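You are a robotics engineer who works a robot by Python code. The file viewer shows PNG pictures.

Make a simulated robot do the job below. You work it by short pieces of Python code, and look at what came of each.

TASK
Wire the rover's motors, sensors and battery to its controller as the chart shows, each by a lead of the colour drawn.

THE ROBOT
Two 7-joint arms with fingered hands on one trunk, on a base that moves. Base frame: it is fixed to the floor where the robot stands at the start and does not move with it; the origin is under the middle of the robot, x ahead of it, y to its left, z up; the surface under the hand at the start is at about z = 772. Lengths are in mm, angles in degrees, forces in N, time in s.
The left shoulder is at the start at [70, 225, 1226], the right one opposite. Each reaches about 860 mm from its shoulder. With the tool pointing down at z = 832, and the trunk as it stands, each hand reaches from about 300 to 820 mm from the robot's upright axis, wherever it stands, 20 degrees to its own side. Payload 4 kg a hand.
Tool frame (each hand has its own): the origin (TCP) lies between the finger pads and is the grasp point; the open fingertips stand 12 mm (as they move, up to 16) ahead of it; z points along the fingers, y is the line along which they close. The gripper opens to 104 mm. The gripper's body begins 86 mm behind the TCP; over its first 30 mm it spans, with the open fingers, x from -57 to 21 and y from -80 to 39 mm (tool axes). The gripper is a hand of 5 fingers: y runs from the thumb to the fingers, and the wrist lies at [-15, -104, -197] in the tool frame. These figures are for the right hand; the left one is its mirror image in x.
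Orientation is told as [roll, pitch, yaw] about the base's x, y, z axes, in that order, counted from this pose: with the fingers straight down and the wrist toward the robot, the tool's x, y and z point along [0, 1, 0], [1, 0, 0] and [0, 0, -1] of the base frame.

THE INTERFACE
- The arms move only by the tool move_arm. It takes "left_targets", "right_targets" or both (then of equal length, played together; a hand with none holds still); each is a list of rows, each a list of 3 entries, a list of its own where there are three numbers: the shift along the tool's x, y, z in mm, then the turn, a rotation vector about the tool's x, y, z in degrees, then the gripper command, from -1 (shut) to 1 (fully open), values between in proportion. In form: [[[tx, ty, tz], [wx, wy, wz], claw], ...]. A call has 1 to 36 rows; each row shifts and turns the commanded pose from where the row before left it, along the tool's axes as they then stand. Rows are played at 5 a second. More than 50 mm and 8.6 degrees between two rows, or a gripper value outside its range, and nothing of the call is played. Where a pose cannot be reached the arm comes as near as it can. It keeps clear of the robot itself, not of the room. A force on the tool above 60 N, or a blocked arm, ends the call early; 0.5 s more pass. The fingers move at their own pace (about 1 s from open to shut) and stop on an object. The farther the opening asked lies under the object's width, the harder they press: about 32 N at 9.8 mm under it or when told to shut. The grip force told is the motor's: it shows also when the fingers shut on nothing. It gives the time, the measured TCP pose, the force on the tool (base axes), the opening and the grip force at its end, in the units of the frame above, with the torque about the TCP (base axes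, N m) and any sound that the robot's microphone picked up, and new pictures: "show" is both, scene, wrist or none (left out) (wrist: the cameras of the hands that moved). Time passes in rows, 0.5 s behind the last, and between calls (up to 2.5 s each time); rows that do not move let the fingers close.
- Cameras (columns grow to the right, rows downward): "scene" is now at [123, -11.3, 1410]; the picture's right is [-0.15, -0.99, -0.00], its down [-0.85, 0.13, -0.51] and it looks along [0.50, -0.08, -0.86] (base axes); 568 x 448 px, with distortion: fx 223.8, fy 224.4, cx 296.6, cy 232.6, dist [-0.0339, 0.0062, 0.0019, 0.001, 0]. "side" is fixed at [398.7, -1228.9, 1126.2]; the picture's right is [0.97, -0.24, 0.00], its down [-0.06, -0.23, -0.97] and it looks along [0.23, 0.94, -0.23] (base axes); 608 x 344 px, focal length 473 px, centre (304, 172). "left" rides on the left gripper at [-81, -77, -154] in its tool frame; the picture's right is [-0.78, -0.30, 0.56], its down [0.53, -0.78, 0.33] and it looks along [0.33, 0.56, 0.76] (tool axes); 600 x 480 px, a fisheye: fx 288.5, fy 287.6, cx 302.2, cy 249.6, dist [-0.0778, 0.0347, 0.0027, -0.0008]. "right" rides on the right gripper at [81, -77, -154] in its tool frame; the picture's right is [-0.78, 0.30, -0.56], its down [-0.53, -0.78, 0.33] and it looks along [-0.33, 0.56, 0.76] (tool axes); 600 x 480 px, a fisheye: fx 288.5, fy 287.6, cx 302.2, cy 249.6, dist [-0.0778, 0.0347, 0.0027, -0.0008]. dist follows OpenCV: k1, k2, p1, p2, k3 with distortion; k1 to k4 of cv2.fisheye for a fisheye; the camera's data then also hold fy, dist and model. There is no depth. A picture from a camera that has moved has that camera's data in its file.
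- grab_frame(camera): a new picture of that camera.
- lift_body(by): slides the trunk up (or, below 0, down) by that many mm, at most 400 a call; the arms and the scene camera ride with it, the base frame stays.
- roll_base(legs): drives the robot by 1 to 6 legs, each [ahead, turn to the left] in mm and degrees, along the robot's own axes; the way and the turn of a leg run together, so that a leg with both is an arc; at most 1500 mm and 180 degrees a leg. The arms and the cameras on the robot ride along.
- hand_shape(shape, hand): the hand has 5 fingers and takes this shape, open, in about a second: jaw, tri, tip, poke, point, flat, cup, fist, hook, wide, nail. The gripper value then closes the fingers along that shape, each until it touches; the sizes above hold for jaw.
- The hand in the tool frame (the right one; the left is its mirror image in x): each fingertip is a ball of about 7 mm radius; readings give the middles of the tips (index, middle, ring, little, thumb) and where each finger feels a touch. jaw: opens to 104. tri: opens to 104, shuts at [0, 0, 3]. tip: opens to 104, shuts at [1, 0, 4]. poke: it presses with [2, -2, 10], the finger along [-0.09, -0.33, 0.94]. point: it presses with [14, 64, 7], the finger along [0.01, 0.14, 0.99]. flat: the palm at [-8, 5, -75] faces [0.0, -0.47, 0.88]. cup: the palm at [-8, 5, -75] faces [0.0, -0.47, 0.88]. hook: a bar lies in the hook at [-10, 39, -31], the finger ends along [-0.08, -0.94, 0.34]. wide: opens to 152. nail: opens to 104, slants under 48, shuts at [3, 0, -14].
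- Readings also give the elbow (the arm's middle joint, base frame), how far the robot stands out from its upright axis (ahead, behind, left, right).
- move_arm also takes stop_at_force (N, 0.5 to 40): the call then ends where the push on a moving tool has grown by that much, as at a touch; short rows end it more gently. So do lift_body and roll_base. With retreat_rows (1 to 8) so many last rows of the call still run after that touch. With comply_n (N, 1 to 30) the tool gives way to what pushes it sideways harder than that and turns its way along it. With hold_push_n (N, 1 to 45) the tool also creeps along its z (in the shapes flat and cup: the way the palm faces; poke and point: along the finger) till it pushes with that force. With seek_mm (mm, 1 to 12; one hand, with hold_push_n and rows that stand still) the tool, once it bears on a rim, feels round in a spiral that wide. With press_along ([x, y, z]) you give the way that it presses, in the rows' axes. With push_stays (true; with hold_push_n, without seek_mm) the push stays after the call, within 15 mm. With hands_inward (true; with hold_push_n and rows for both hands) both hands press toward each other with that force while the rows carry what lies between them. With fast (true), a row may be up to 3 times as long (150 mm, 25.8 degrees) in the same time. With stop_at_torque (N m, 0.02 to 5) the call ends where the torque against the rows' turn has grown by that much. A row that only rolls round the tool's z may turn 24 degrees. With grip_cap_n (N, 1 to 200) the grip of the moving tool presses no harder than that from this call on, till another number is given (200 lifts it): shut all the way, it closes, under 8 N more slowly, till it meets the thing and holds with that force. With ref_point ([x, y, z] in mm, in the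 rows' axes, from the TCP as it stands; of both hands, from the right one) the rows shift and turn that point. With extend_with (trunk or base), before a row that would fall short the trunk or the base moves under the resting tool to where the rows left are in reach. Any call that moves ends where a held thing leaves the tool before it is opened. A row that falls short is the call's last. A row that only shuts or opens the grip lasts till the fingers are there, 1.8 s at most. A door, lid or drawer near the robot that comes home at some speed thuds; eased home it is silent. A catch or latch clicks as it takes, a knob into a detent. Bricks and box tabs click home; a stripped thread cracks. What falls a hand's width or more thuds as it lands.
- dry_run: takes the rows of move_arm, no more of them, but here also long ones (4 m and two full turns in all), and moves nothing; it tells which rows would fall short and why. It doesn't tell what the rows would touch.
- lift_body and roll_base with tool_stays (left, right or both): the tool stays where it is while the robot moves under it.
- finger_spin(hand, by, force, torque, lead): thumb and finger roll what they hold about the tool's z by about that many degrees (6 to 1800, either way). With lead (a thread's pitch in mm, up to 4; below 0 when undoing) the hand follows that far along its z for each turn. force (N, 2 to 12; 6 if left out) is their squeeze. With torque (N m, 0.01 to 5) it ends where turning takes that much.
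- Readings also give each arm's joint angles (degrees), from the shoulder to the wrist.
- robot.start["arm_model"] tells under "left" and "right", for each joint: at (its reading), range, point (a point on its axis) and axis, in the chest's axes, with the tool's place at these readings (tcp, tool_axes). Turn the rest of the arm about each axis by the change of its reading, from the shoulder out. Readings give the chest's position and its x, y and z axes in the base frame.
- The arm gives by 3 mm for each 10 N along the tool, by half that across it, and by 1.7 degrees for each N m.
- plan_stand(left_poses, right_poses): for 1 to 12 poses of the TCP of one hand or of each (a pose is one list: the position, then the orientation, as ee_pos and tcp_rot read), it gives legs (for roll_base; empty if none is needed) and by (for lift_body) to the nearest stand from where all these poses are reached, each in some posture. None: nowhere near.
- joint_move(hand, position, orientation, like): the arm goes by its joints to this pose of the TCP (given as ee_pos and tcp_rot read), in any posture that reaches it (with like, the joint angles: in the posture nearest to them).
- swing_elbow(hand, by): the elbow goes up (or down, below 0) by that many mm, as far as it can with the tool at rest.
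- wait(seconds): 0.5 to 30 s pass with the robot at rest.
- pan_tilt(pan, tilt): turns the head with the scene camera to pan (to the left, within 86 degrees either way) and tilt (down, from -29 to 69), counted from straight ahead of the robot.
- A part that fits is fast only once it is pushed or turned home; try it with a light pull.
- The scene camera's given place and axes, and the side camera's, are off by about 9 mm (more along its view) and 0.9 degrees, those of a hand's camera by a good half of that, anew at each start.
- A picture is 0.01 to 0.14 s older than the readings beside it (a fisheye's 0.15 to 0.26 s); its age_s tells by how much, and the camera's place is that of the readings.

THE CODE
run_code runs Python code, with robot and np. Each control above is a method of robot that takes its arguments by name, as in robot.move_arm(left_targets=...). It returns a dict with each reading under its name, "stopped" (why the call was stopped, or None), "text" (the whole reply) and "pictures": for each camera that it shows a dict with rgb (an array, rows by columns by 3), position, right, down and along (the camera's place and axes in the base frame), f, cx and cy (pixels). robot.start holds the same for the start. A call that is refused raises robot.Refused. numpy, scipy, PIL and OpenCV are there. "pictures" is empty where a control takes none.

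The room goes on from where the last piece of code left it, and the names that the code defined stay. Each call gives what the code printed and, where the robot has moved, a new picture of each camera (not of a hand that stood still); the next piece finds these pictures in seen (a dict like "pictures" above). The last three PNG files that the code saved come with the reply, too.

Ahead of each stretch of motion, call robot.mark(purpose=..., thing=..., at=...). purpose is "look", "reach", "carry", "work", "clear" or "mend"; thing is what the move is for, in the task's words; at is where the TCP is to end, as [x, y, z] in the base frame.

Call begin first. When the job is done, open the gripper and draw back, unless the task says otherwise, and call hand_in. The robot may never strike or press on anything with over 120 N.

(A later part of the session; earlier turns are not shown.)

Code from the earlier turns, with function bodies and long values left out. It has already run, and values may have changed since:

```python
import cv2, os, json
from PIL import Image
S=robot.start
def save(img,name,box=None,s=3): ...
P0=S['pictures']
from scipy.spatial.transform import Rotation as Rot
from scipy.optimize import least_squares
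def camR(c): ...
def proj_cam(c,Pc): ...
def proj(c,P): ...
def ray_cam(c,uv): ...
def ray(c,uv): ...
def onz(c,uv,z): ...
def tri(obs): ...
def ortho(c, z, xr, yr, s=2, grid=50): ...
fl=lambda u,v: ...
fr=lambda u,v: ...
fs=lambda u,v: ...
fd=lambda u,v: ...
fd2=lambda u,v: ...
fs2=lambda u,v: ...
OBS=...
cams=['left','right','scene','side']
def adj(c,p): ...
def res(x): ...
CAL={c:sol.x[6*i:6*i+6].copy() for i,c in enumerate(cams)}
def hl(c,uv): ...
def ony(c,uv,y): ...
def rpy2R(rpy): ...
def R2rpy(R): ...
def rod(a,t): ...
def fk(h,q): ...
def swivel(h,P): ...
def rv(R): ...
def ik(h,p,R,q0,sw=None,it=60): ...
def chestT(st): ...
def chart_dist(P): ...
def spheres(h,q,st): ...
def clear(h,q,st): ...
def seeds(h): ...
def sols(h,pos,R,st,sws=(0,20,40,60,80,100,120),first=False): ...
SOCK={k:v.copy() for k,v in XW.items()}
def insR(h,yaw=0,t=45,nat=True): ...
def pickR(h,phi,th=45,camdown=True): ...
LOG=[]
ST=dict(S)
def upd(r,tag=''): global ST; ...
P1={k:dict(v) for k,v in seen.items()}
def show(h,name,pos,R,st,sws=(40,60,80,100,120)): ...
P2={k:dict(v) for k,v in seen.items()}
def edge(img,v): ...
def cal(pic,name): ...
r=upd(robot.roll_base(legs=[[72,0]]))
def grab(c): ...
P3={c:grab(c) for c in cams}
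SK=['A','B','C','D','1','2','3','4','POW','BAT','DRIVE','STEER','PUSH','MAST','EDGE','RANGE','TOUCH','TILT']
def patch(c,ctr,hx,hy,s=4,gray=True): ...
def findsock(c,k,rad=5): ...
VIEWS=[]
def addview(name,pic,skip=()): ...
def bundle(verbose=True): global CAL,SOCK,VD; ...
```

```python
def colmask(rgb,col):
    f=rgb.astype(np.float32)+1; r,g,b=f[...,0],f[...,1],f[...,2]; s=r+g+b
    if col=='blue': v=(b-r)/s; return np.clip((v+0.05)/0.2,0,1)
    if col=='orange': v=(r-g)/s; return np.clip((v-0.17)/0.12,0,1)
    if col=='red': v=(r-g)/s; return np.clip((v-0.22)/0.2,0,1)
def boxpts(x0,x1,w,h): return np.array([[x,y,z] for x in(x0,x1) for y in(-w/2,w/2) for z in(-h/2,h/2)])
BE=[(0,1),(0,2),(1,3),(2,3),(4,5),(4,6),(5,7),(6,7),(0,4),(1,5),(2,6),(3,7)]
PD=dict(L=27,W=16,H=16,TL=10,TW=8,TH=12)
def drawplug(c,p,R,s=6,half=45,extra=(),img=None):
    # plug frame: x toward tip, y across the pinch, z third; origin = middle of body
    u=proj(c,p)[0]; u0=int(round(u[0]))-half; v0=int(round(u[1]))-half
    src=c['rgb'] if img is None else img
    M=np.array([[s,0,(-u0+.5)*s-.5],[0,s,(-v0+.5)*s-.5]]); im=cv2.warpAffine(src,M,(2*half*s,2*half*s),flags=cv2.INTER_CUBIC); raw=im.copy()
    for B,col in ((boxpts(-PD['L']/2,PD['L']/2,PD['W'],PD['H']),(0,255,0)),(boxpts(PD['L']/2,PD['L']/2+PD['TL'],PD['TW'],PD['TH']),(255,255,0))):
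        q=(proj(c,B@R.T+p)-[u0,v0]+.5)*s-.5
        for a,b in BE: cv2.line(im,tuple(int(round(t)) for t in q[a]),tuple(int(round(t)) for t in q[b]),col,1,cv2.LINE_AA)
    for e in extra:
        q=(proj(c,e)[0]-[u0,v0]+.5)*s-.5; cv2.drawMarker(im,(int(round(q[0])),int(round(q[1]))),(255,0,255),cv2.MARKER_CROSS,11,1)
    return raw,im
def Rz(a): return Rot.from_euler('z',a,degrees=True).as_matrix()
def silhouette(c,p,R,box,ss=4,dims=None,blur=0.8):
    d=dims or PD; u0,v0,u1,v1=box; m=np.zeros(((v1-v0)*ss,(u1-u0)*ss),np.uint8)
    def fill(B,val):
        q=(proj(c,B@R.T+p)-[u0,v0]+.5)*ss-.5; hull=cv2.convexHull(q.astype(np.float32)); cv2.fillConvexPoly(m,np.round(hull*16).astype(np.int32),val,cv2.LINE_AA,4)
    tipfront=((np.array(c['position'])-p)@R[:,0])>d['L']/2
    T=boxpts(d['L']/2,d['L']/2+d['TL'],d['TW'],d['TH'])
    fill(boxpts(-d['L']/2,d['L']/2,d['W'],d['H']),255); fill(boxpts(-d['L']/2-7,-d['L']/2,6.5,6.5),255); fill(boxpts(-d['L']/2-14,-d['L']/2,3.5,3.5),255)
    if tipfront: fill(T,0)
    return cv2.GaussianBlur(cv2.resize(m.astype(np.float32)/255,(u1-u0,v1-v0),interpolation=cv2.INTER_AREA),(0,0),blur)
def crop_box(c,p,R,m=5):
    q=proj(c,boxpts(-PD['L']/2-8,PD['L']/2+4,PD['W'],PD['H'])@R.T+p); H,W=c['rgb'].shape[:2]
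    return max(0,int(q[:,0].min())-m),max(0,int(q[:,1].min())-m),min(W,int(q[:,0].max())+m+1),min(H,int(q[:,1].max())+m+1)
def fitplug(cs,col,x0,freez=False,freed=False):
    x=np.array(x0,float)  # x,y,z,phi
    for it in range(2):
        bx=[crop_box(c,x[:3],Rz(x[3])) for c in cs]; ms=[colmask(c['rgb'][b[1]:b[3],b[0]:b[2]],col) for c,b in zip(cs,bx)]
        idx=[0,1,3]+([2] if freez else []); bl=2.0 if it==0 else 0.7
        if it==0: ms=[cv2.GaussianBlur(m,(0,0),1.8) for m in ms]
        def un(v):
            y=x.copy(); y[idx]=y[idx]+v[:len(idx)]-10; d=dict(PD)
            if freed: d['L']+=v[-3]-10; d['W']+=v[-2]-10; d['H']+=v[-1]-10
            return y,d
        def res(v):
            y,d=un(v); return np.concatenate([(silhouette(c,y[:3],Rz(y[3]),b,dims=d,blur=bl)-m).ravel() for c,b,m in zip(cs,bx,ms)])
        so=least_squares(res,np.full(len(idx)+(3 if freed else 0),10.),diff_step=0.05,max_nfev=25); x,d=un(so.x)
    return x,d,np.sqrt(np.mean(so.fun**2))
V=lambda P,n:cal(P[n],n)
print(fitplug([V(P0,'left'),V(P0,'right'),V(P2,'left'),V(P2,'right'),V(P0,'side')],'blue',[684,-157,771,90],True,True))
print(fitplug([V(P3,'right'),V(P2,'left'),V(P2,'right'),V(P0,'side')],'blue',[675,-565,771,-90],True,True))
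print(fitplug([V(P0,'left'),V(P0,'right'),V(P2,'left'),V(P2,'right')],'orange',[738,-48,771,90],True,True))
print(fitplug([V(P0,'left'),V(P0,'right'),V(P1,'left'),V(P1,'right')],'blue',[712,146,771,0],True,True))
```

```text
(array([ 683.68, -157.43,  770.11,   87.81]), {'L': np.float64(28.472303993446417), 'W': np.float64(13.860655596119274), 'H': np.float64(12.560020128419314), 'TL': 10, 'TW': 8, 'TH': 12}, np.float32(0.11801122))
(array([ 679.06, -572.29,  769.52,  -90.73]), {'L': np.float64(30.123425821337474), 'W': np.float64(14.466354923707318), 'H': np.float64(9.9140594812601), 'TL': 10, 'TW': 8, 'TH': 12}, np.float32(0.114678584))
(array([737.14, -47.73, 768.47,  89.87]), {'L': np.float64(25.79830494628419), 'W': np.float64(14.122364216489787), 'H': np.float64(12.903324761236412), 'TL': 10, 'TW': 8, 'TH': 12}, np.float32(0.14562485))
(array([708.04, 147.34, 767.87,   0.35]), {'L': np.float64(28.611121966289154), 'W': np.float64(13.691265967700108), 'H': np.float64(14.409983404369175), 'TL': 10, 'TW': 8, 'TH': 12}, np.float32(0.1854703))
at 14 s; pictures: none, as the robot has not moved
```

```python
def tool_from_cam(h,pic):
    sx=1 if h=='right' else -1
    Rc=camR(pic); R=Rc@CAMT[h].T; return np.array(pic['position'])-R@CAMO[h],R
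CAMT={};CAMO={}
for h in('left','right'):
    Rs=[];os_=[]
    for PP,r in ((P0,S),(P1,LOG[2][1]),(P2,LOG[3][1])):
        Rt=rpy2R(r[h+'_tcp_rot']); Rs.append(Rt.T@camR(PP[h])); os_.append(Rt.T@(PP[h]['position']-np.array(r[h+'_ee_pos'])))
    print(h,np.array(os_)); CAMT[h]=Rot.from_matrix(Rs).mean().as_matrix(); CAMO[h]=np.array([81*(1 if h=='right' else -1),-77,-154.]); print(CAMT[h].T.round(4).tolist())
def overlay(c,box,s,segs=(),ptsl=(),gam=0.7):
    u0,v0,u1,v1=box; im=np.clip(255*(c['rgb'][v0:v1,u0:u1]/255.)**gam,0,255).astype(np.uint8); im=cv2.resize(im,None,fx=s,fy=s,interpolation=cv2.INTER_CUBIC)
    f=lambda P:tuple(int(round(t)) for t in (proj(c,P)[0]-[u0,v0]+.5)*s-.5)
    for a,b in segs: cv2.line(im,f(a),f(b),(0,255,0),1,cv2.LINE_AA)
    for a in ptsl: cv2.drawMarker(im,f(a),(255,0,255),cv2.MARKER_CROSS,11,1)
    return im
ims=[]
for h,box in (('left',(170,110,260,170)),('right',(345,80,435,140))):
    c=V(P2,h); B=np.array([[x,y,z] for x in(-12,12) for y in(-12,12) for z in(-24,0)])@camR(c).T+c['position']
    ims.append(np.hstack([overlay(V(P2,'scene'),box,8),overlay(V(P2,'scene'),box,8,[(B[a],B[b]) for a,b in BE],[c['position']])]))
Image.fromarray(np.vstack(ims)).save('a.png')
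ims=[]
for h,box in (('left',(220,190,380,420)),('right',(230,190,390,420))):
    p,R=tool_from_cam(h,P3[h]); ims.append(overlay(V(P3,h),box,4,[],[p+R@np.array(t) for t in ST[h+'_fingertips']]+[p]))
Image.fromarray(np.hstack(ims)).save('b.png')
```

```text
left [[ -82.17  -76.64 -153.7 ]
 [ -81.27  -74.44 -153.2 ]
 [ -80.97  -76.7  -153.5 ]]
[[-0.7756, -0.2978, 0.5565], [0.5358, -0.7767, 0.3312], [0.3336, 0.5551, 0.762]]
right [[  80.3   -76.   -155.8 ]
 [  81.5   -75.4  -154.6 ]
 [  79.88  -78.44 -154.2 ]]
[[-0.7763, 0.2958, -0.5567], [-0.5343, -0.7773, 0.3321], [-0.3344, 0.5553, 0.7615]]
at 14 s; pictures: a.png, b.png
```

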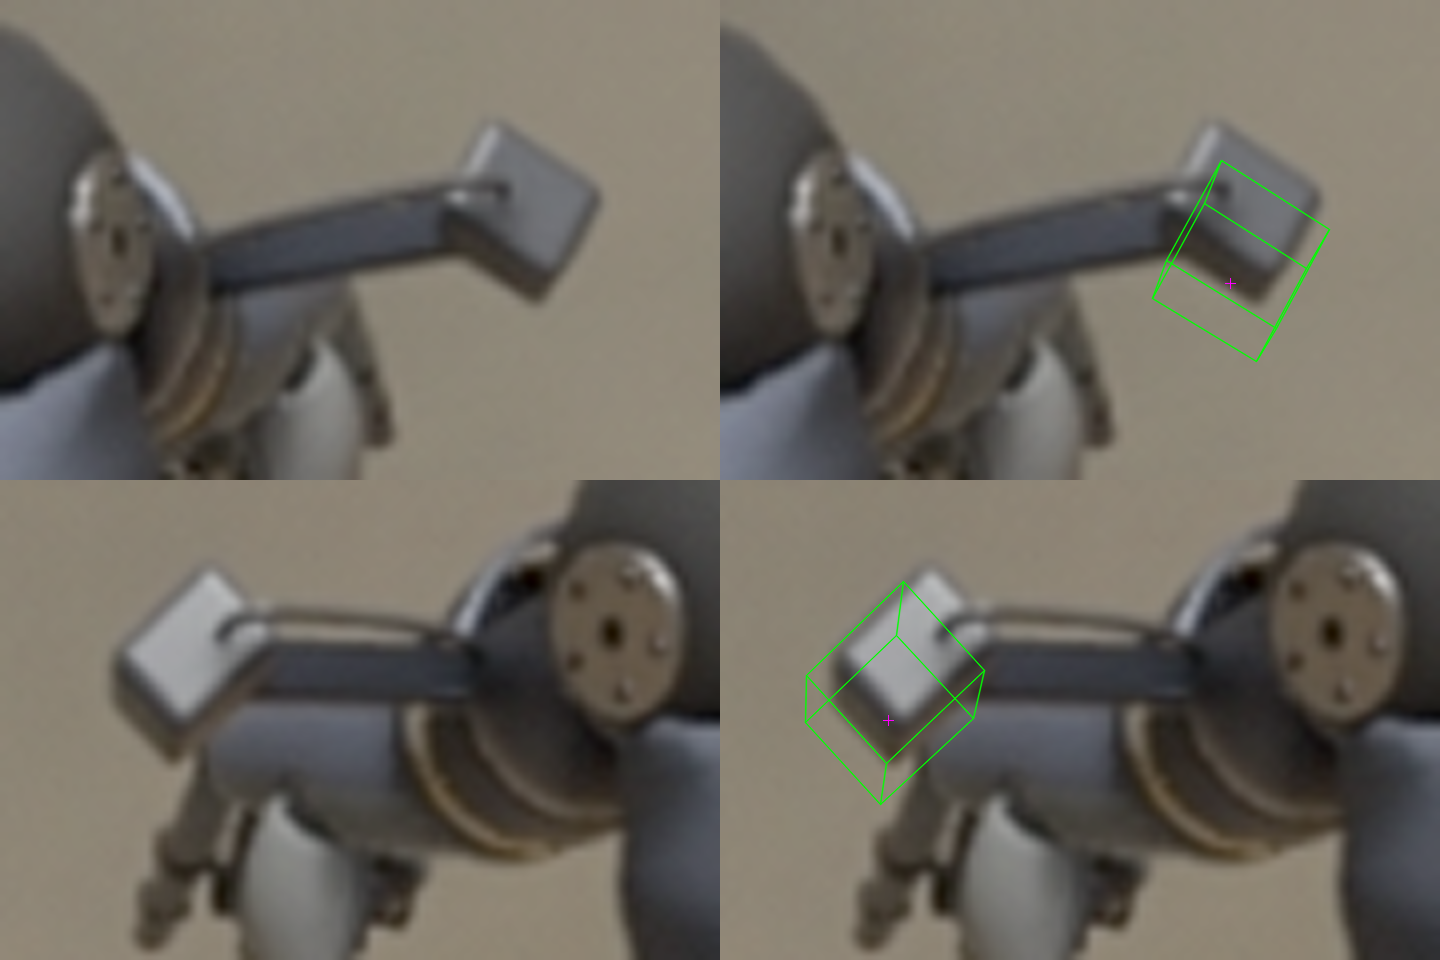

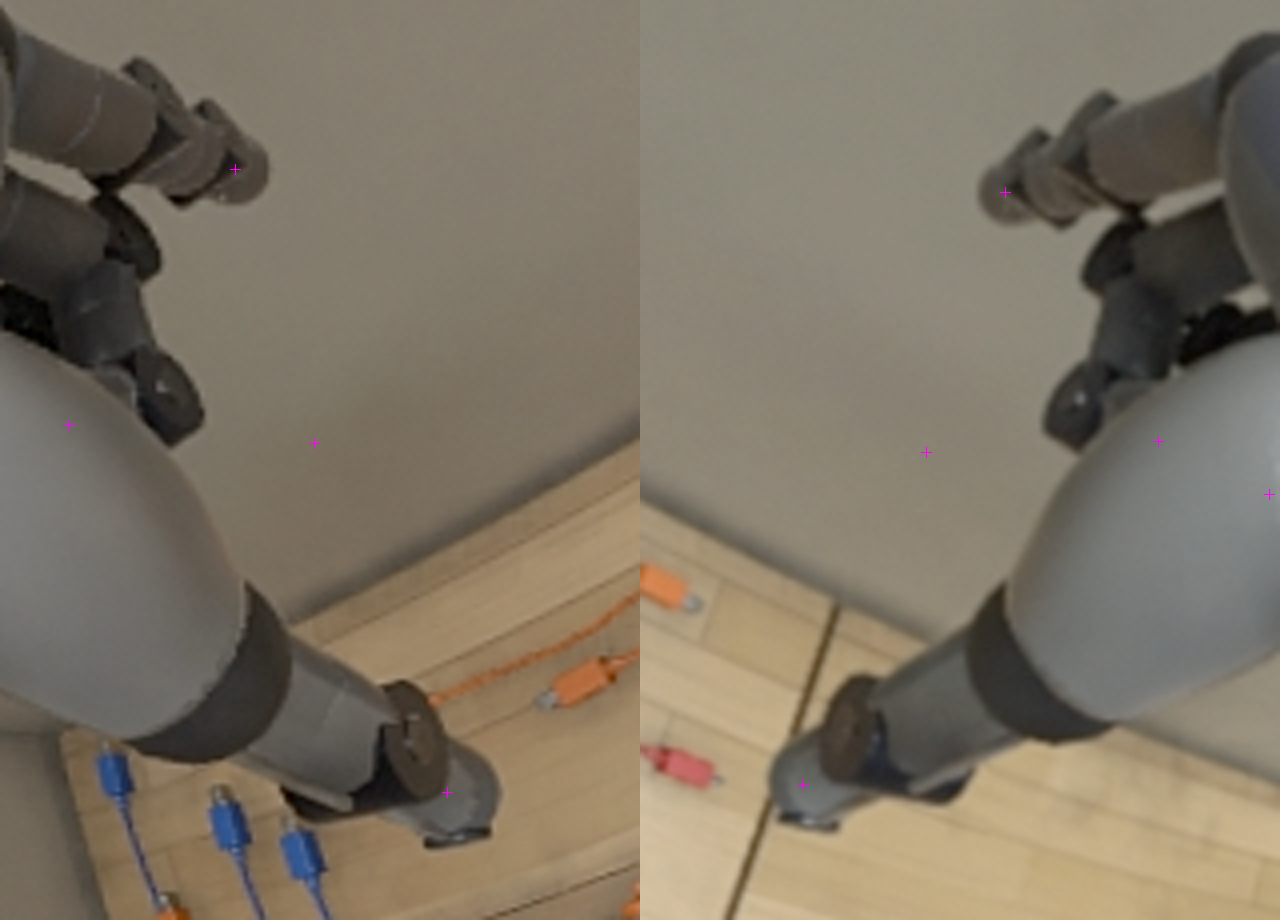

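```python
from scipy.interpolate import CubicSpline, PchipInterpolator
from scipy.spatial.transform import Slerp, RotationSpline
sxh={'left':-1,'right':1}
def pose(h):
    return tool_from_cam(h,grab(h))
def g2c(gap): return float(np.clip(gap/52.-1,-1,1))
def mkrows(p0,R0,ps,Rs,cl):
    rows=[]
    for p,R,c in zip(ps,Rs,cl):
        rows.append([(R0.T@(p-p0)).round(3).tolist(),np.degrees(rv(R0.T@R)).round(3).tolist(),float(c)]); p0,R0=p,R
    return rows
def path(p0,R0,wps,step=35,astep=7,ease=True,nmin=1):
    # smooth path through waypoints [(p,R),...]; returns sampled poses
    P=np.array([p0]+[w[0] for w in wps],float); RR=Rot.from_matrix([R0]+[w[1] for w in wps])
    d=[max(np.linalg.norm(P[i+1]-P[i])/step,np.degrees((RR[i].inv()*RR[i+1]).magnitude())/astep,1e-3) for i in range(len(wps))]
    T=np.r_[0,np.cumsum(d)]; fp=PchipInterpolator(T,P); sl=Slerp(T,RR)
    tt=np.linspace(0,T[-1],600); pp=fp(tt); rr=sl(tt)
    ds=np.maximum(np.linalg.norm(np.diff(pp,axis=0),axis=1)/step,np.degrees((rr[:-1].inv()*rr[1:]).magnitude())/astep)+1e-9; s=np.r_[0,np.cumsum(ds)]
    n=max(nmin,int(np.ceil(s[-1]+(1.0 if ease and s[-1]>1.5 else 0)))); w=np.ones(n)
    if ease and n>=3: w[0]=0.55; w[-1]=0.45
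    u=np.cumsum(w)/w.sum()*s[-1]; t=np.clip(np.interp(u,s,tt),0,T[-1])
    return list(fp(t)),list(sl(t).as_matrix())
def stand():
    c=ST['chest position']; return (200.5,-279.3,-0.7,c[2])
def mv(h,wps,gap=None,step=35,astep=7,nmin=1,tail=0,gap0=None,dry=False,start=None,ease=True,**kw):
    p0,R0=start or pose(h); ps,Rs=path(p0,R0,wps,step,astep,ease,nmin); ps+=[ps[-1]]*tail; Rs+=[Rs[-1]]*tail
    c=CLAW[h] if gap is None else g2c(gap); cl=[c]*len(ps)
    rows=mkrows(p0,R0,ps,Rs,cl)
    if dry: return robot.dry_run(**{h+'_targets':rows})['text'],ps,Rs
    r=upd(robot.move_arm(**{h+'_targets':rows},**kw),'mv'); CLAW[h]=c; rep(h,r); return r
CLAW={'left':1.,'right':1.}
def rep(h,r):
    q=r[h+'_joint angles']; p,R=pose(h)
    print('t',r['t'],'stop:',r['stopped'],'| pos',p.round(1),'rpy',R2rpy(R).round(1),'F',r[h+'_ft_force'],'gap',r[h+'_finger_gap'],r[h+'_finger_force'])
    print('   q',q,'sw %.0f'%swivel(h,fk(h,q)[2]),'clear %.0f/%.0f'%clear(h,q,stand()),'chest z',r['chest position'][2])
    base=set(S.keys())|{'pictures'}
    for k in r:
        if k not in base: print('   ',k,':',r[k])
def jplan(h,p,R,sw,q0=None,st=None,verbose=True):
    st=st or stand(); q0=np.array(ST[h+'_joint angles'] if q0 is None else q0,float); Rc,tc=chestT(st); out=[]
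    for s in [q0]+seeds(h):
        q,ok=ik(h,Rc.T@(np.array(p,float)-tc),Rc.T@R,s,sw,60)
        if ok and not any(np.abs(q-o).max()<5 for o in out): out.append(q)
    out.sort(key=lambda q:np.abs(q-q0).sum())
    if verbose:
        for q in out[:2]:
            qs=[q0+(q-q0)*t for t in np.linspace(0,1,21)]; cl=np.array([clear(h,x,st) for x in qs]); tc_=np.array([Rc@fk(h,x)[0]+tc for x in qs])
            print(q.round(),'min clear',cl.min(0).round(),'tcp',tc_[::4].round().astype(int).tolist())
    return out
def jm(h,p,R,q):
    r=upd(robot.joint_move(hand=h,position=[float(x) for x in p],orientation=[float(x) for x in R2rpy(R)],like=[float(x) for x in q]),'jm'); rep(h,r); return r
p0,R0=pose('right'); print(p0,R2rpy(R0),ST['right_ee_pos'])
Rt=pickR('right',-90,45); pt=np.array([710,-690,860.])
t,ps,Rs=mv('right',[(pt,Rt)],dry=True); print(t); print([(pt+Rt@np.array(x)).round() for x in ST['right_fingertips']])
print(robot.dry_run(right_targets=[[[0,0,0],[0,0,0],1]])['text']); print([(p0+R0@np.array(x)).round() for x in ST['right_fingertips']])
PD.update(L=28,W=15,H=15)
print(fitplug([V(P3,'right'),V(P2,'right'),V(P0,'side')],'red',[710,-700,770,-90]))
print(fitplug([V(P3,'right'),V(P2,'right'),V(P3,'left'),V(P0,'right')],'red',[710,-284,770,90]))
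st=(200.5,-279.3,-0.7,1310)
jplan('right',pt,Rt,80,st=st)
```

```text
[ 745.21 -549.45 1196.17] [ 0.07  0.33 -0.71] [745.9, -551.3, 1194.2]
every row is in reach
right fingertips at the last pose, as now bent (base frame): [[765.0, -692.0, 859.0], [703.0, -665.0, 900.0], [700.0, -670.0, 917.0], [698.0, -674.0, 929.0], [647.0, -693.0, 859.0]]
[array([ 768., -691.,  858.]), array([ 706., -663.,  900.]), array([ 703., -669.,  917.]), array([ 700., -671.,  929.]), array([ 650., -691.,  859.])]
every row is in reach
right fingertips at the last pose, as now bent (base frame): [[799.0, -550.0, 1195.0], [737.0, -559.0, 1244.0], [734.0, -575.0, 1252.0], [732.0, -586.0, 1258.0], [681.0, -550.0, 1195.0]]
[array([ 803., -549., 1194.]), array([ 741., -559., 1243.]), array([ 738., -574., 1251.]), array([ 735., -585., 1258.]), array([ 685., -549., 1195.])]
(array([ 710.56, -701.36,  770.  ,  -84.99]), {'L': 28, 'W': 15, 'H': 15, 'TL': 10, 'TW': 8, 'TH': 12}, np.float32(0.21230659))
(array([ 711.04, -285.24,  770.  ,   87.8 ]), {'L': 28, 'W': 15, 'H': 15, 'TL': 10, 'TW': 8, 'TH': 12}, np.float32(0.20643377))
[ 37.  52. -74.  97.  -3. -77.  50.] min clear [107.  35.] tcp [[740, -551, 1123], [756, -559, 1075], [761, -577, 1021], [756, -605, 965], [740, -644, 911], [710, -690, 860]]
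at 14 s; pictures: scene, side
```

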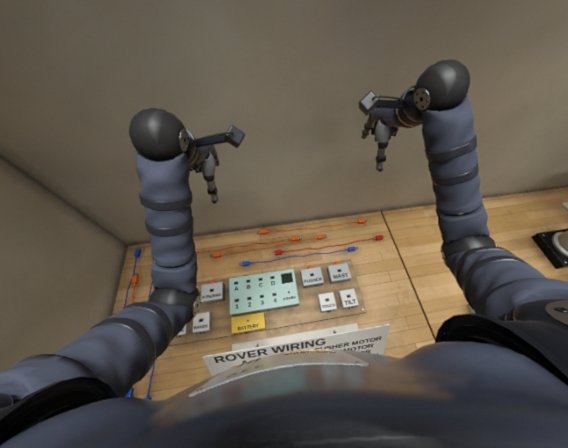

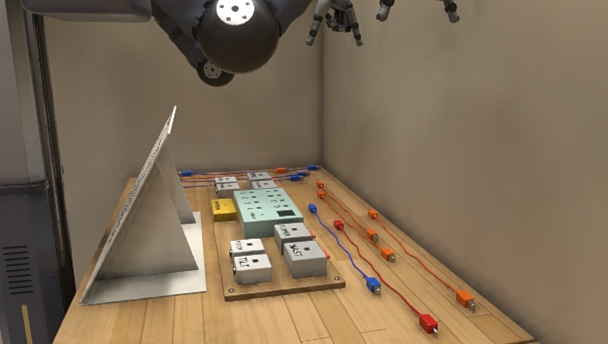

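```python
Rt=pickR('right',-88,45); pt=np.array([710,-699,850.])
robot.mark(purpose='reach',thing='red lead',at=pt.tolist())
r=upd(robot.lift_body(by=-74)); print(r['chest position'],r['chest axes'])
q=jplan('right',pt,Rt,80)[0]
r=jm('right',pt,Rt,q); print(r['text'])
```

```text
[199.9, -277.6, 1309.7] [[0.9999, -0.0126, 0.0004], [0.0126, 0.9999, 0.0], [-0.0004, 0.0, 1.0]]
[ 36.  53. -74.  95.  -5. -74.  50.] min clear [107.  33.] tcp [[741, -552, 1123], [758, -561, 1073], [765, -581, 1017], [760, -612, 960], [742, -652, 903], [710, -699, 850]]
t 17.9 stop: None | pos [ 710.4 -699.2  849.9] rpy [-45.1   0.1   2.2] F [0.1, 0.0, -1.0] gap 103.9 0.0
   q [33.0, 52.6, -70.3, 95.5, -5.9, -73.2, 47.9] sw 78 clear 147/92 chest z 1308.5
t: 17.9
left_ee_pos: [730.4, -161.2, 1095.9]
left_tcp_rot: [0.0, -0.1, -0.7]
left_ft_force: [-0.1, -0.8, -0.8]
left_torque: [-0.02, 0.0, 0.04]
left_finger_gap: 104.0
left_finger_force: 0.2
left_shape: tip
left_fingertips: [[-1.3, 58.1, 2.0], [8.2, -4.0, -47.5], [24.6, -6.8, -56.0], [35.8, -7.9, -61.0], [-1.0, -60.1, 0.9]]
left_joint angles: [31.8, -1.2, -15.5, 118.0, -2.8, -113.3, 14.3]
left_elbow: [463.1, -67.3, 1038.8]
right_ee_pos: [709.7, -699.2, 849.3]
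right_tcp_rot: [-45.0, -0.1, 2.2]
right_ft_force: [0.1, 0.0, -1.0]
right_torque: [0.0, -0.01, 0.03]
right_finger_gap: 103.9
right_finger_force: 0.0
right_shape: tip
right_fingertips: [[0.8, 57.6, 1.7], [-9.3, -4.2, -47.0], [-24.9, -7.1, -55.2], [-35.7, -9.7, -61.9], [0.1, -60.1, 1.7]]
right_joint angles: [33.0, 52.6, -70.3, 95.5, -5.9, -73.2, 47.9]
right_elbow: [387.1, -758.8, 1132.3]
trunk travel left (down, up): [-804.0, 136.0]
robot x, y, heading: [201.9, -279.2, -0.7]
stands out: [596.0, 270.0, 308.0, 551.0]
chest position: [200.4, -279.4, 1308.5]
chest axes: [[0.9999, -0.0127, -0.0003], [0.0127, 0.9999, 0.0], [0.0003, 0.0, 1.0]]
head pan, tilt: [-8.7, 59.6]
at 18 s; pictures: scene, right, left, side
```

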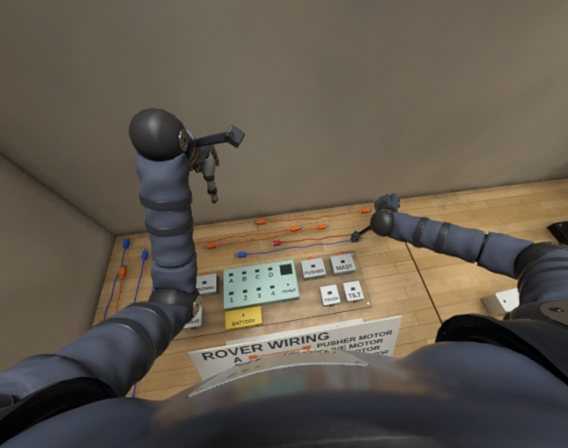

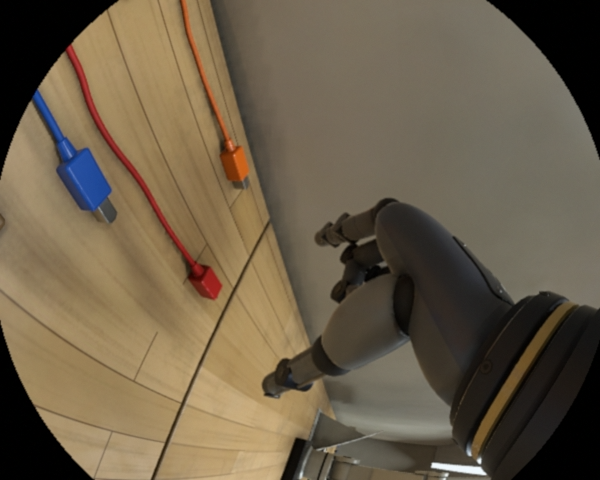

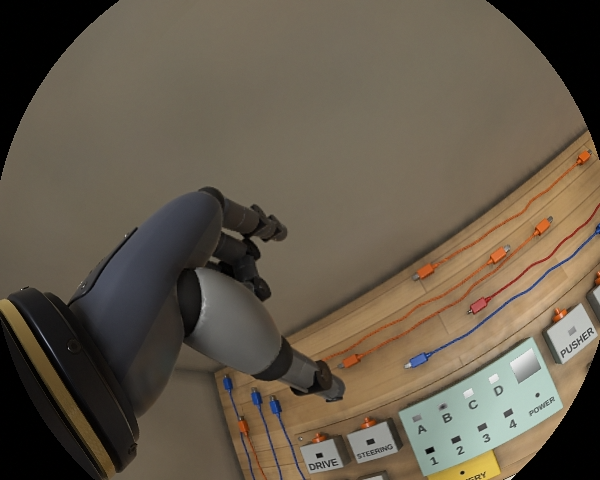

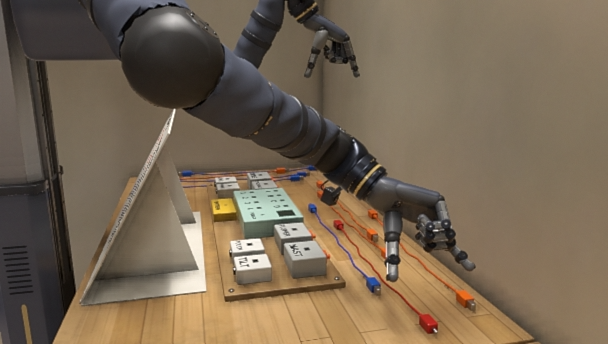

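```python
P4={c:grab(c) for c in cams}
def colmask(rgb,col):
    f=rgb.astype(np.float32)+1; r,g,b=f[...,0],f[...,1],f[...,2]; s=r+g+b
    if col=='blue': v=(b-r)/s; return np.clip((v+0.08)/0.36,0,1)
    if col=='orange': v=(r-g)/s; return np.clip((v-0.16)/0.16,0,1)
    if col=='red': v=(r-g)/s; return np.clip((v-0.2)/0.25,0,1)
for c in ('left','scene'): print(c,list(addview(c,P4[c])))
cs=[V(P4,'right'),V(P3,'right'),V(P2,'right'),V(P0,'side')]
fb=fitplug(cs,'blue',[679,-572,770,-90],True,True); print(fb)
fr_=fitplug(cs,'red',[710,-701,770,-88],True,True); print(fr_)
fo=fitplug(cs,'orange',[795,-645,770,-90],True,True); print(fo)
save(P4['right']['rgb'],'a.png',(30,110,270,320),6)
ims=[np.vstack(drawplug(cs[0],f[0][:3],Rz(f[0][3]),5,48)) for f in (fb,fr_,fo)]
Image.fromarray(np.hstack(ims)).save('b.png')
```

```text
left ['A', 'B', 'C', 'D', '2', '3', '4', 'POW', 'STEER', 'PUSH']
scene ['A', 'B', 'C', 'D', '1', '2', '3', '4', 'POW', 'BAT', 'STEER', 'PUSH', 'MAST', 'TOUCH', 'TILT']
(array([ 679.41, -572.91,  769.46,  -89.55]), {'L': np.float64(28.023889079126462), 'W': np.float64(14.29480196448596), 'H': np.float64(13.683358879520382), 'TL': 10, 'TW': 8, 'TH': 12}, np.float32(0.1310861))
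(array([ 710.88, -701.18,  768.84,  -88.6 ]), {'L': np.float64(26.982851285362475), 'W': np.float64(12.757125580261842), 'H': np.float64(13.744856416279104), 'TL': 10, 'TW': 8, 'TH': 12}, np.float32(0.15927762))
(array([ 798.18, -650.51,  769.26,  -90.78]), {'L': np.float64(25.545386989404633), 'W': np.float64(12.541419701462168), 'H': np.float64(14.038424573884694), 'TL': 10, 'TW': 8, 'TH': 12}, np.float32(0.13607293))
at 18 s; pictures: a.png, b.png
```

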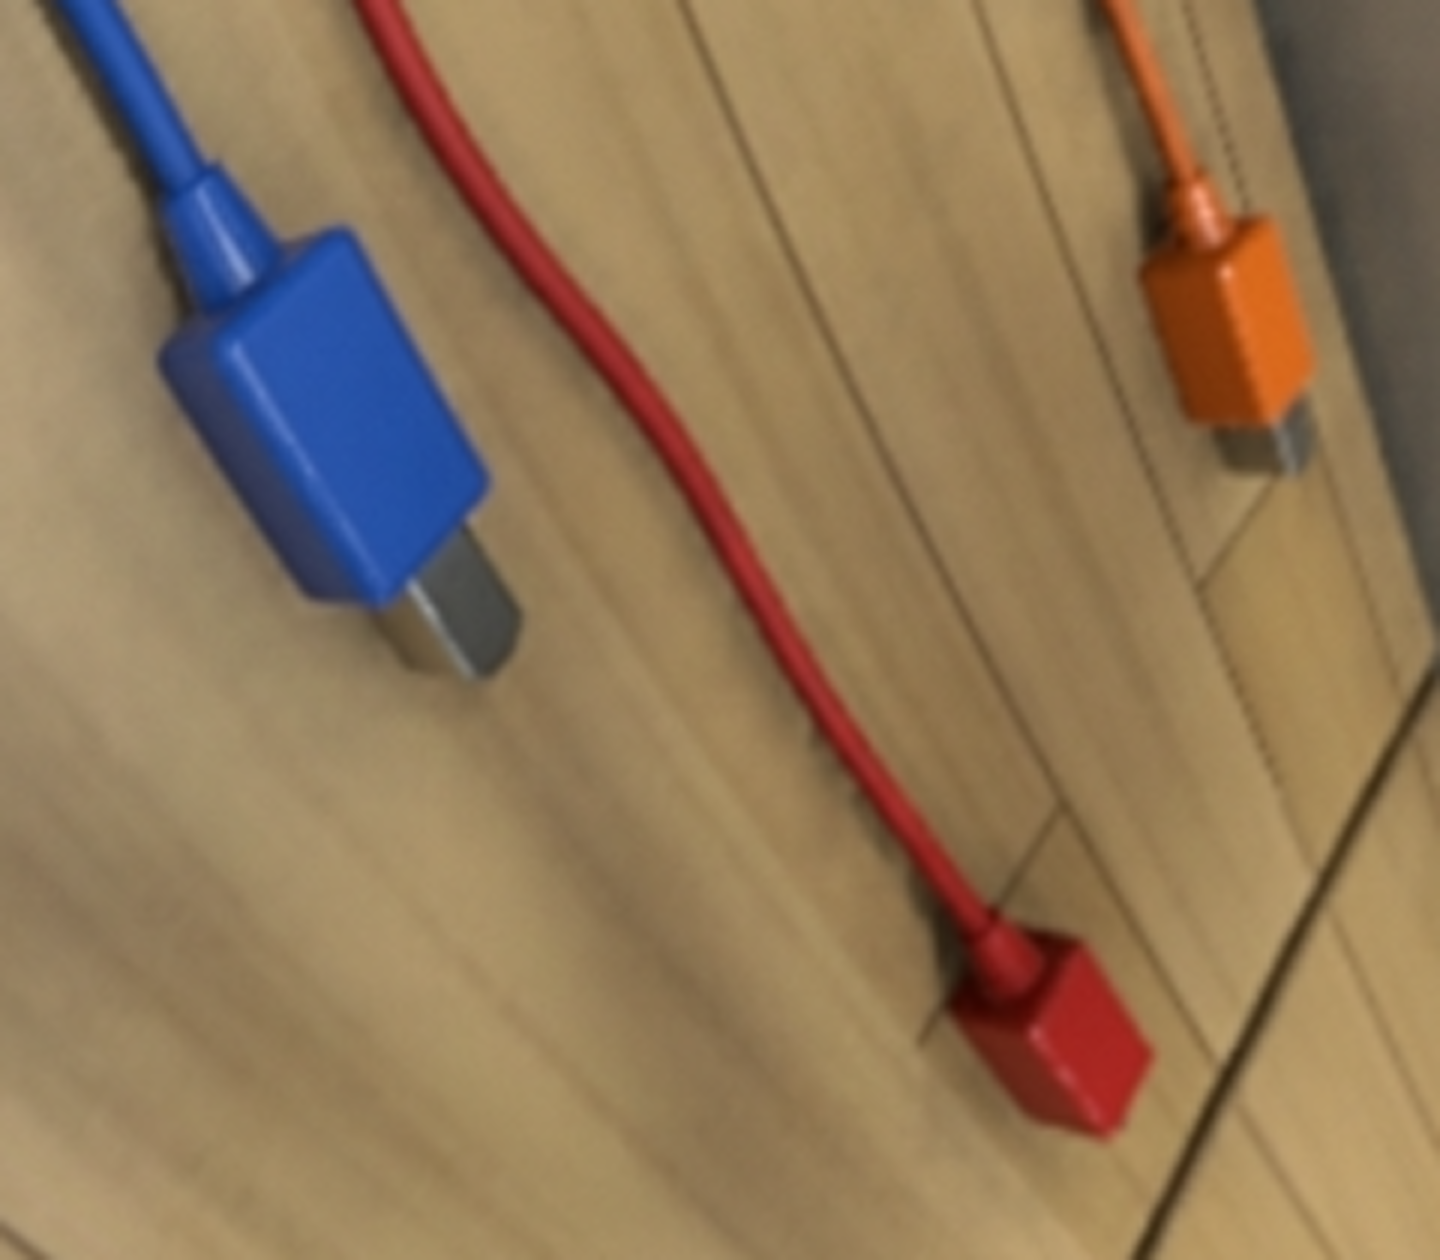

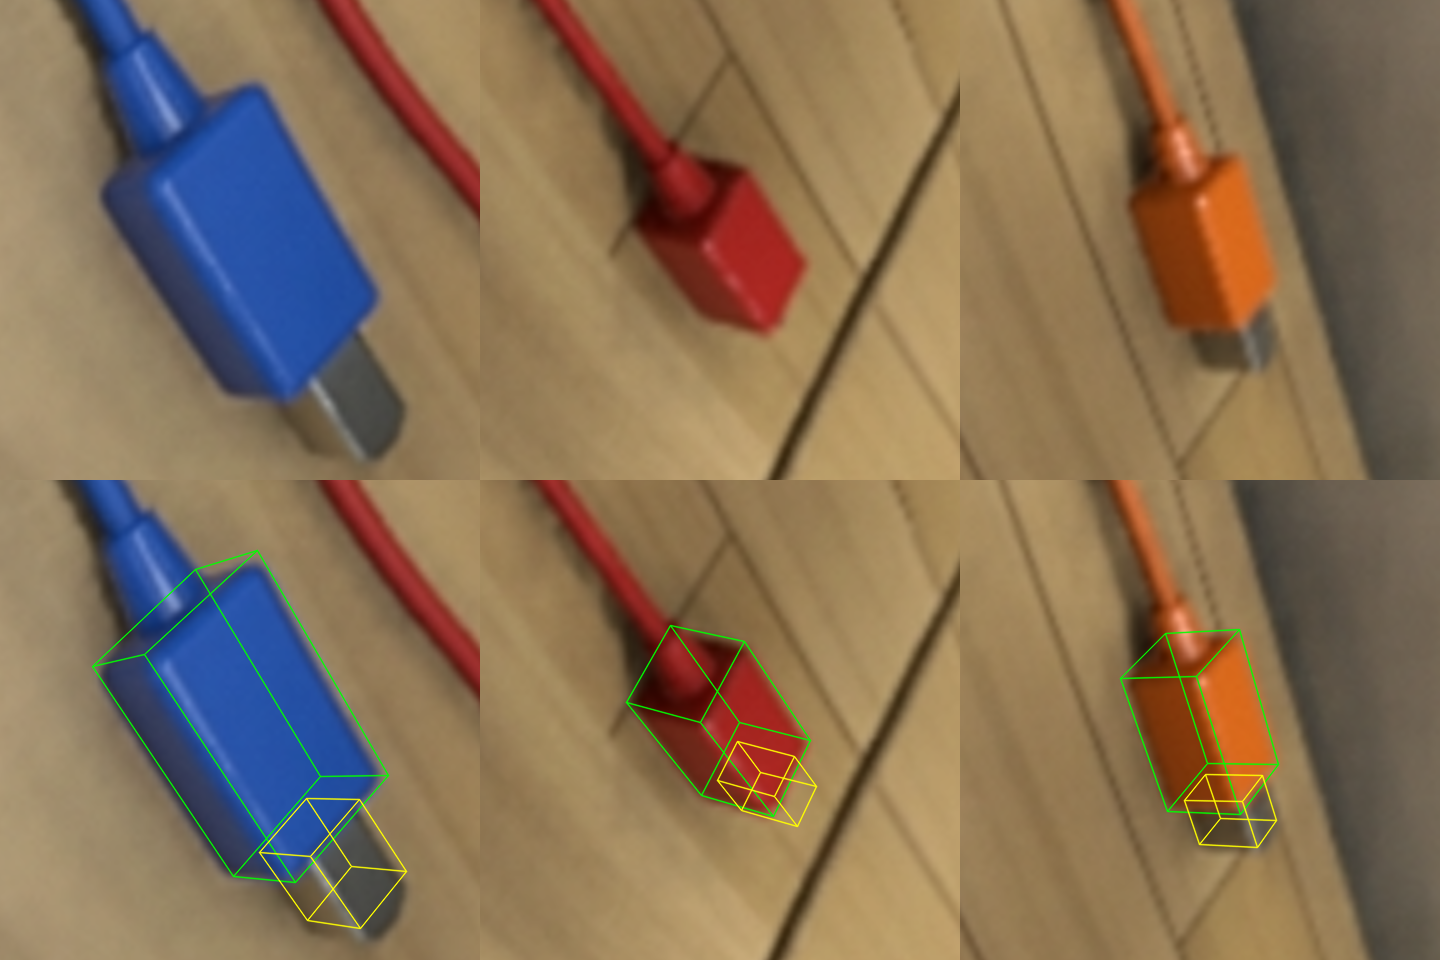

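```python
PD.update(L=26,W=14,H=15,TL=13.5)
fr_=fitplug(cs,'red',[710,-701,769.3,-88]); print(fr_)
ZP=769.3
def grasp_pose(h,x,th=45,camdown=True,back=2.,up=1.):
    R=pickR(h,x[3],th,camdown); d=Rz(x[3])[:,0]
    return np.array(x[:3])-back*d+[0,0,up]-R@np.array([0.5*sxh[h],0,3.]),R
pg,Rg=grasp_pose('right',fr_[0]); print(pg)
robot.mark(purpose='reach',thing='red lead',at=pg.tolist())
r=mv('right',[(pg+[0,0,18],Rg)],gap=30,step=18,tail=1); print(r['right_fingertips'])
P5={c:grab(c) for c in ('right','side')}
c=V(P5,'right'); p,R=pose('right'); tips=[p+R@np.array(t) for t in r['right_fingertips']]
print(fitplug([c],'red',fr_[0]))
Image.fromarray(np.hstack(drawplug(c,fr_[0][:3],Rz(fr_[0][3]),6,60,extra=tips))).save('a.png')
Image.fromarray(np.hstack(drawplug(V(P5,'side'),fr_[0][:3],Rz(fr_[0][3]),6,60,extra=tips))).save('b.png')
```

```text
(array([ 710.72, -700.7 ,  769.3 ,  -87.93]), {'L': 26, 'W': 14, 'H': 15, 'TL': 13.5, 'TW': 8, 'TH': 12}, np.float32(0.17641385))
[ 710.58 -696.93  772.77]
t 19.6 stop: None | pos [ 709.5 -697.9  791.1] rpy [-44.9   0.1   2.1] F [0.2, 0.2, 1.0] gap 28.3 0.1
   q [30.0, 46.6, -71.1, 84.3, -11.1, -67.6, 52.2] sw 77 clear 134/92 chest z 1308.5
    right joints allow a turn about the tool's z of : [110.0, -140.0]
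[[0.9, 14.1, 2.5], [-8.4, -4.5, -47.7], [-26.2, -7.1, -55.7], [-35.9, -8.2, -62.8], [1.0, -18.0, 1.7]]
(array([ 710.52, -702.  ,  769.3 ,  -89.13]), {'L': 26, 'W': 14, 'H': 15, 'TL': 13.5, 'TW': 8, 'TH': 12}, np.float32(0.17498414))
at 20 s; pictures: scene, right, side, a.png, b.png
```

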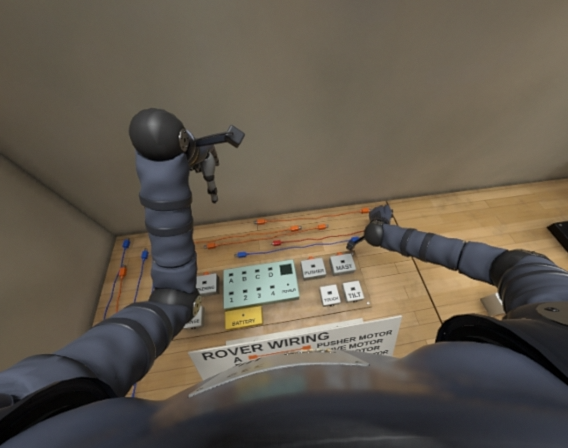

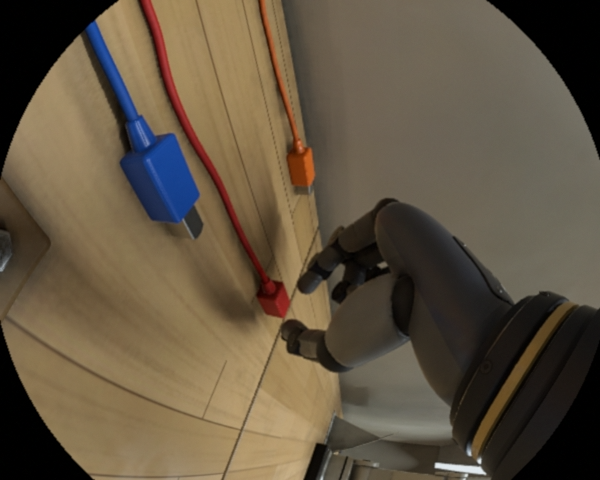

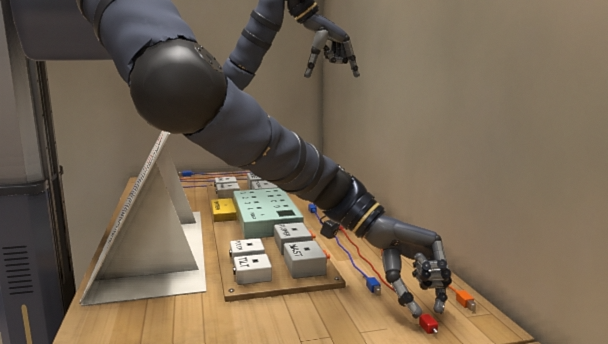

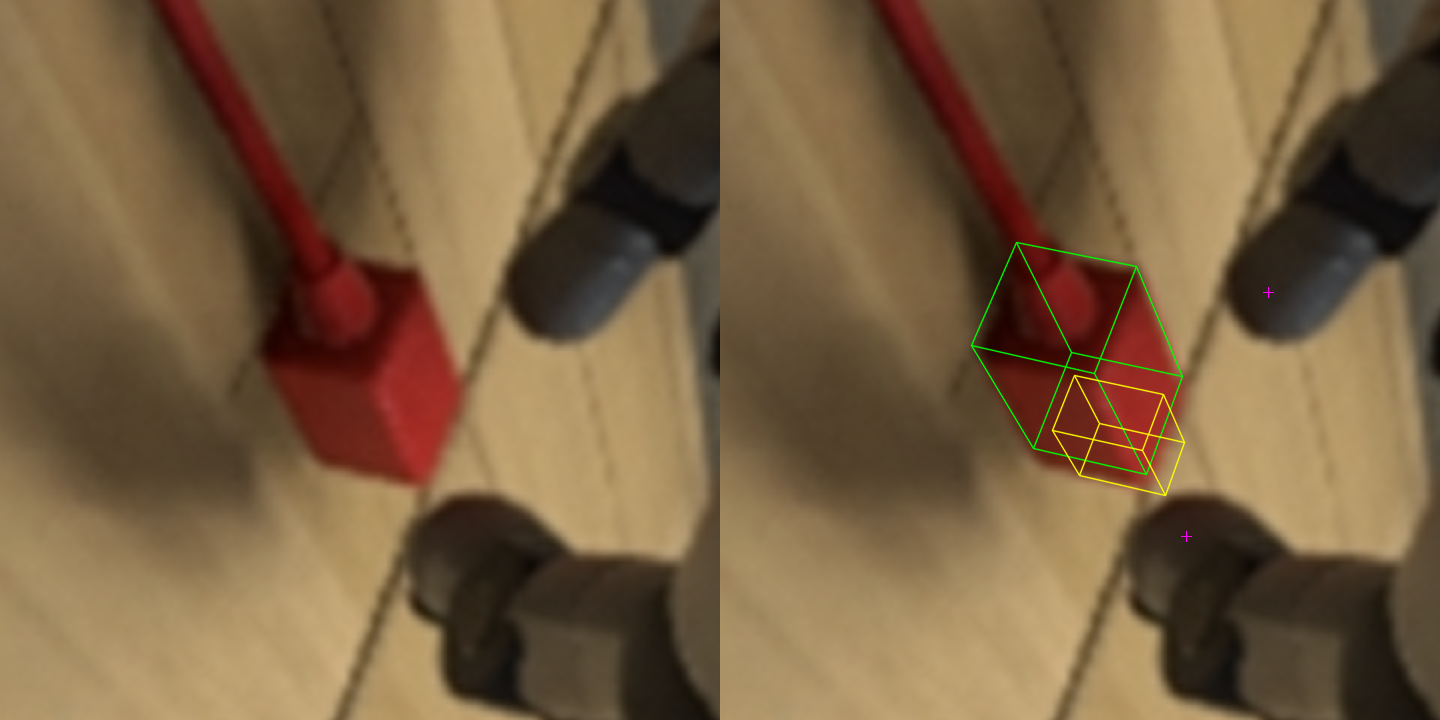

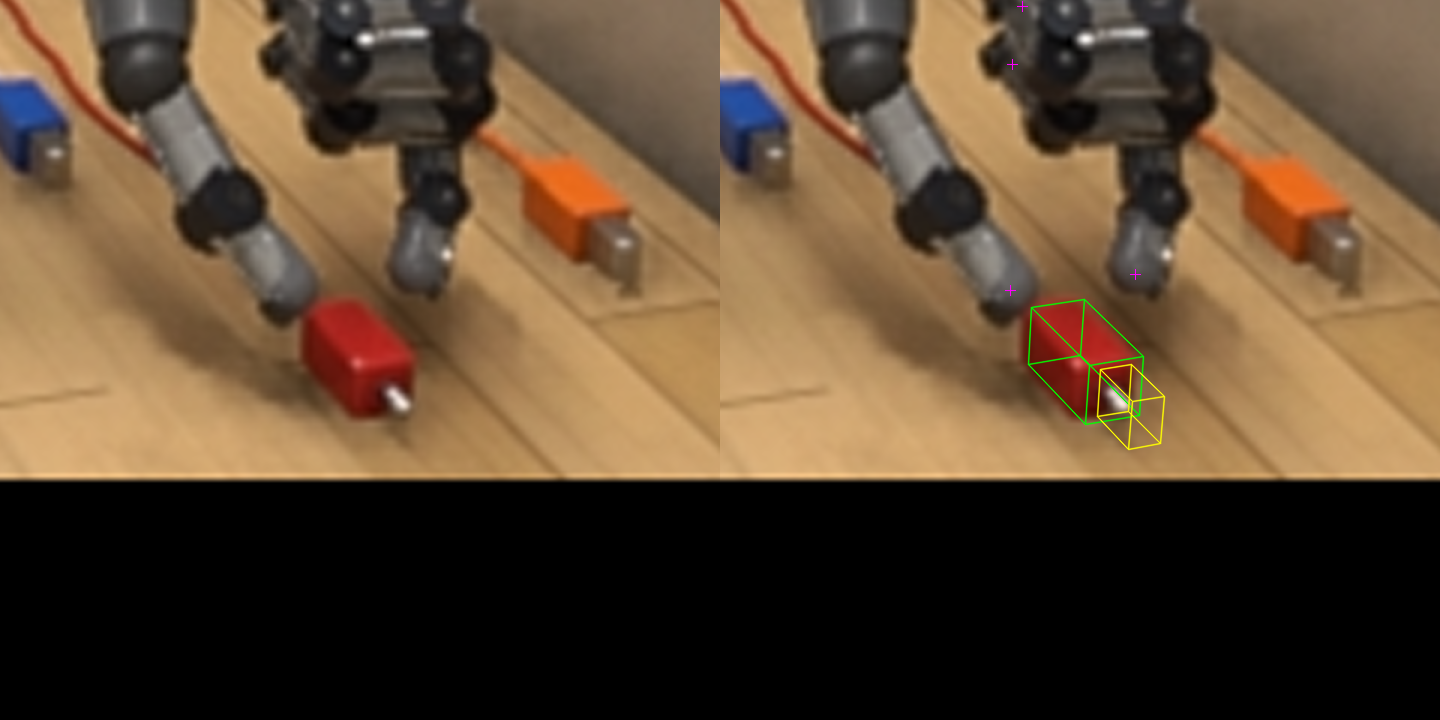

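```python
x=np.array([710.6,-701.6,769.3,-88.5])
GP={'right':np.array([1.0,-1.5,2.2]),'left':np.array([-1.0,-1.5,2.2])}
def grasp_pose(h,x,th=45,camdown=True,back=2.,up=1.):
    R=pickR(h,x[3],th,camdown); d=Rz(x[3])[:,0]
    return np.array(x[:3])-back*d+[0,0,up]-R@GP[h],R
pg,Rg=grasp_pose('right',x); print(pg)
r=mv('right',[(pg+[0,0,11],Rg),(pg,Rg)],gap=38,step=5,stop_at_force=4); print(r['right_fingertips'])
P5={c:grab(c) for c in ('right','side')}
c=V(P5,'right'); p,R=pose('right'); tips=[p+R@np.array(t) for t in r['right_fingertips']]; print(tips[0],tips[4])
Image.fromarray(np.hstack(drawplug(c,x[:3],Rz(x[3]),6,60,extra=tips))).save('a.png')
Image.fromarray(np.hstack(drawplug(V(P5,'side'),x[:3],Rz(x[3]),8,40,extra=tips))).save('b.png')
```

```text
[ 712.02 -698.71  772.56]
t 21.1 stop: None | pos [ 712.9 -695.9  772.5] rpy [-45.   -0.3   1.4] F [-0.6, -0.2, -1.0] gap 36.7 0.0
   q [30.6, 44.1, -73.1, 79.5, -12.1, -66.3, 54.9] sw 78 clear 131/89 chest z 1308.2
    right joints allow a turn about the tool's z of : [90.0, -130.0]
[[0.0, 25.9, 3.9], [-9.1, -4.4, -47.2], [-25.0, -6.5, -54.7], [-35.8, -8.1, -61.7], [-0.1, -26.4, 3.5]]
[ 738.86 -697.97  769.87] [ 686.57 -699.04  769.99]
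at 21 s; pictures: scene, right, side, a.png, b.png
```

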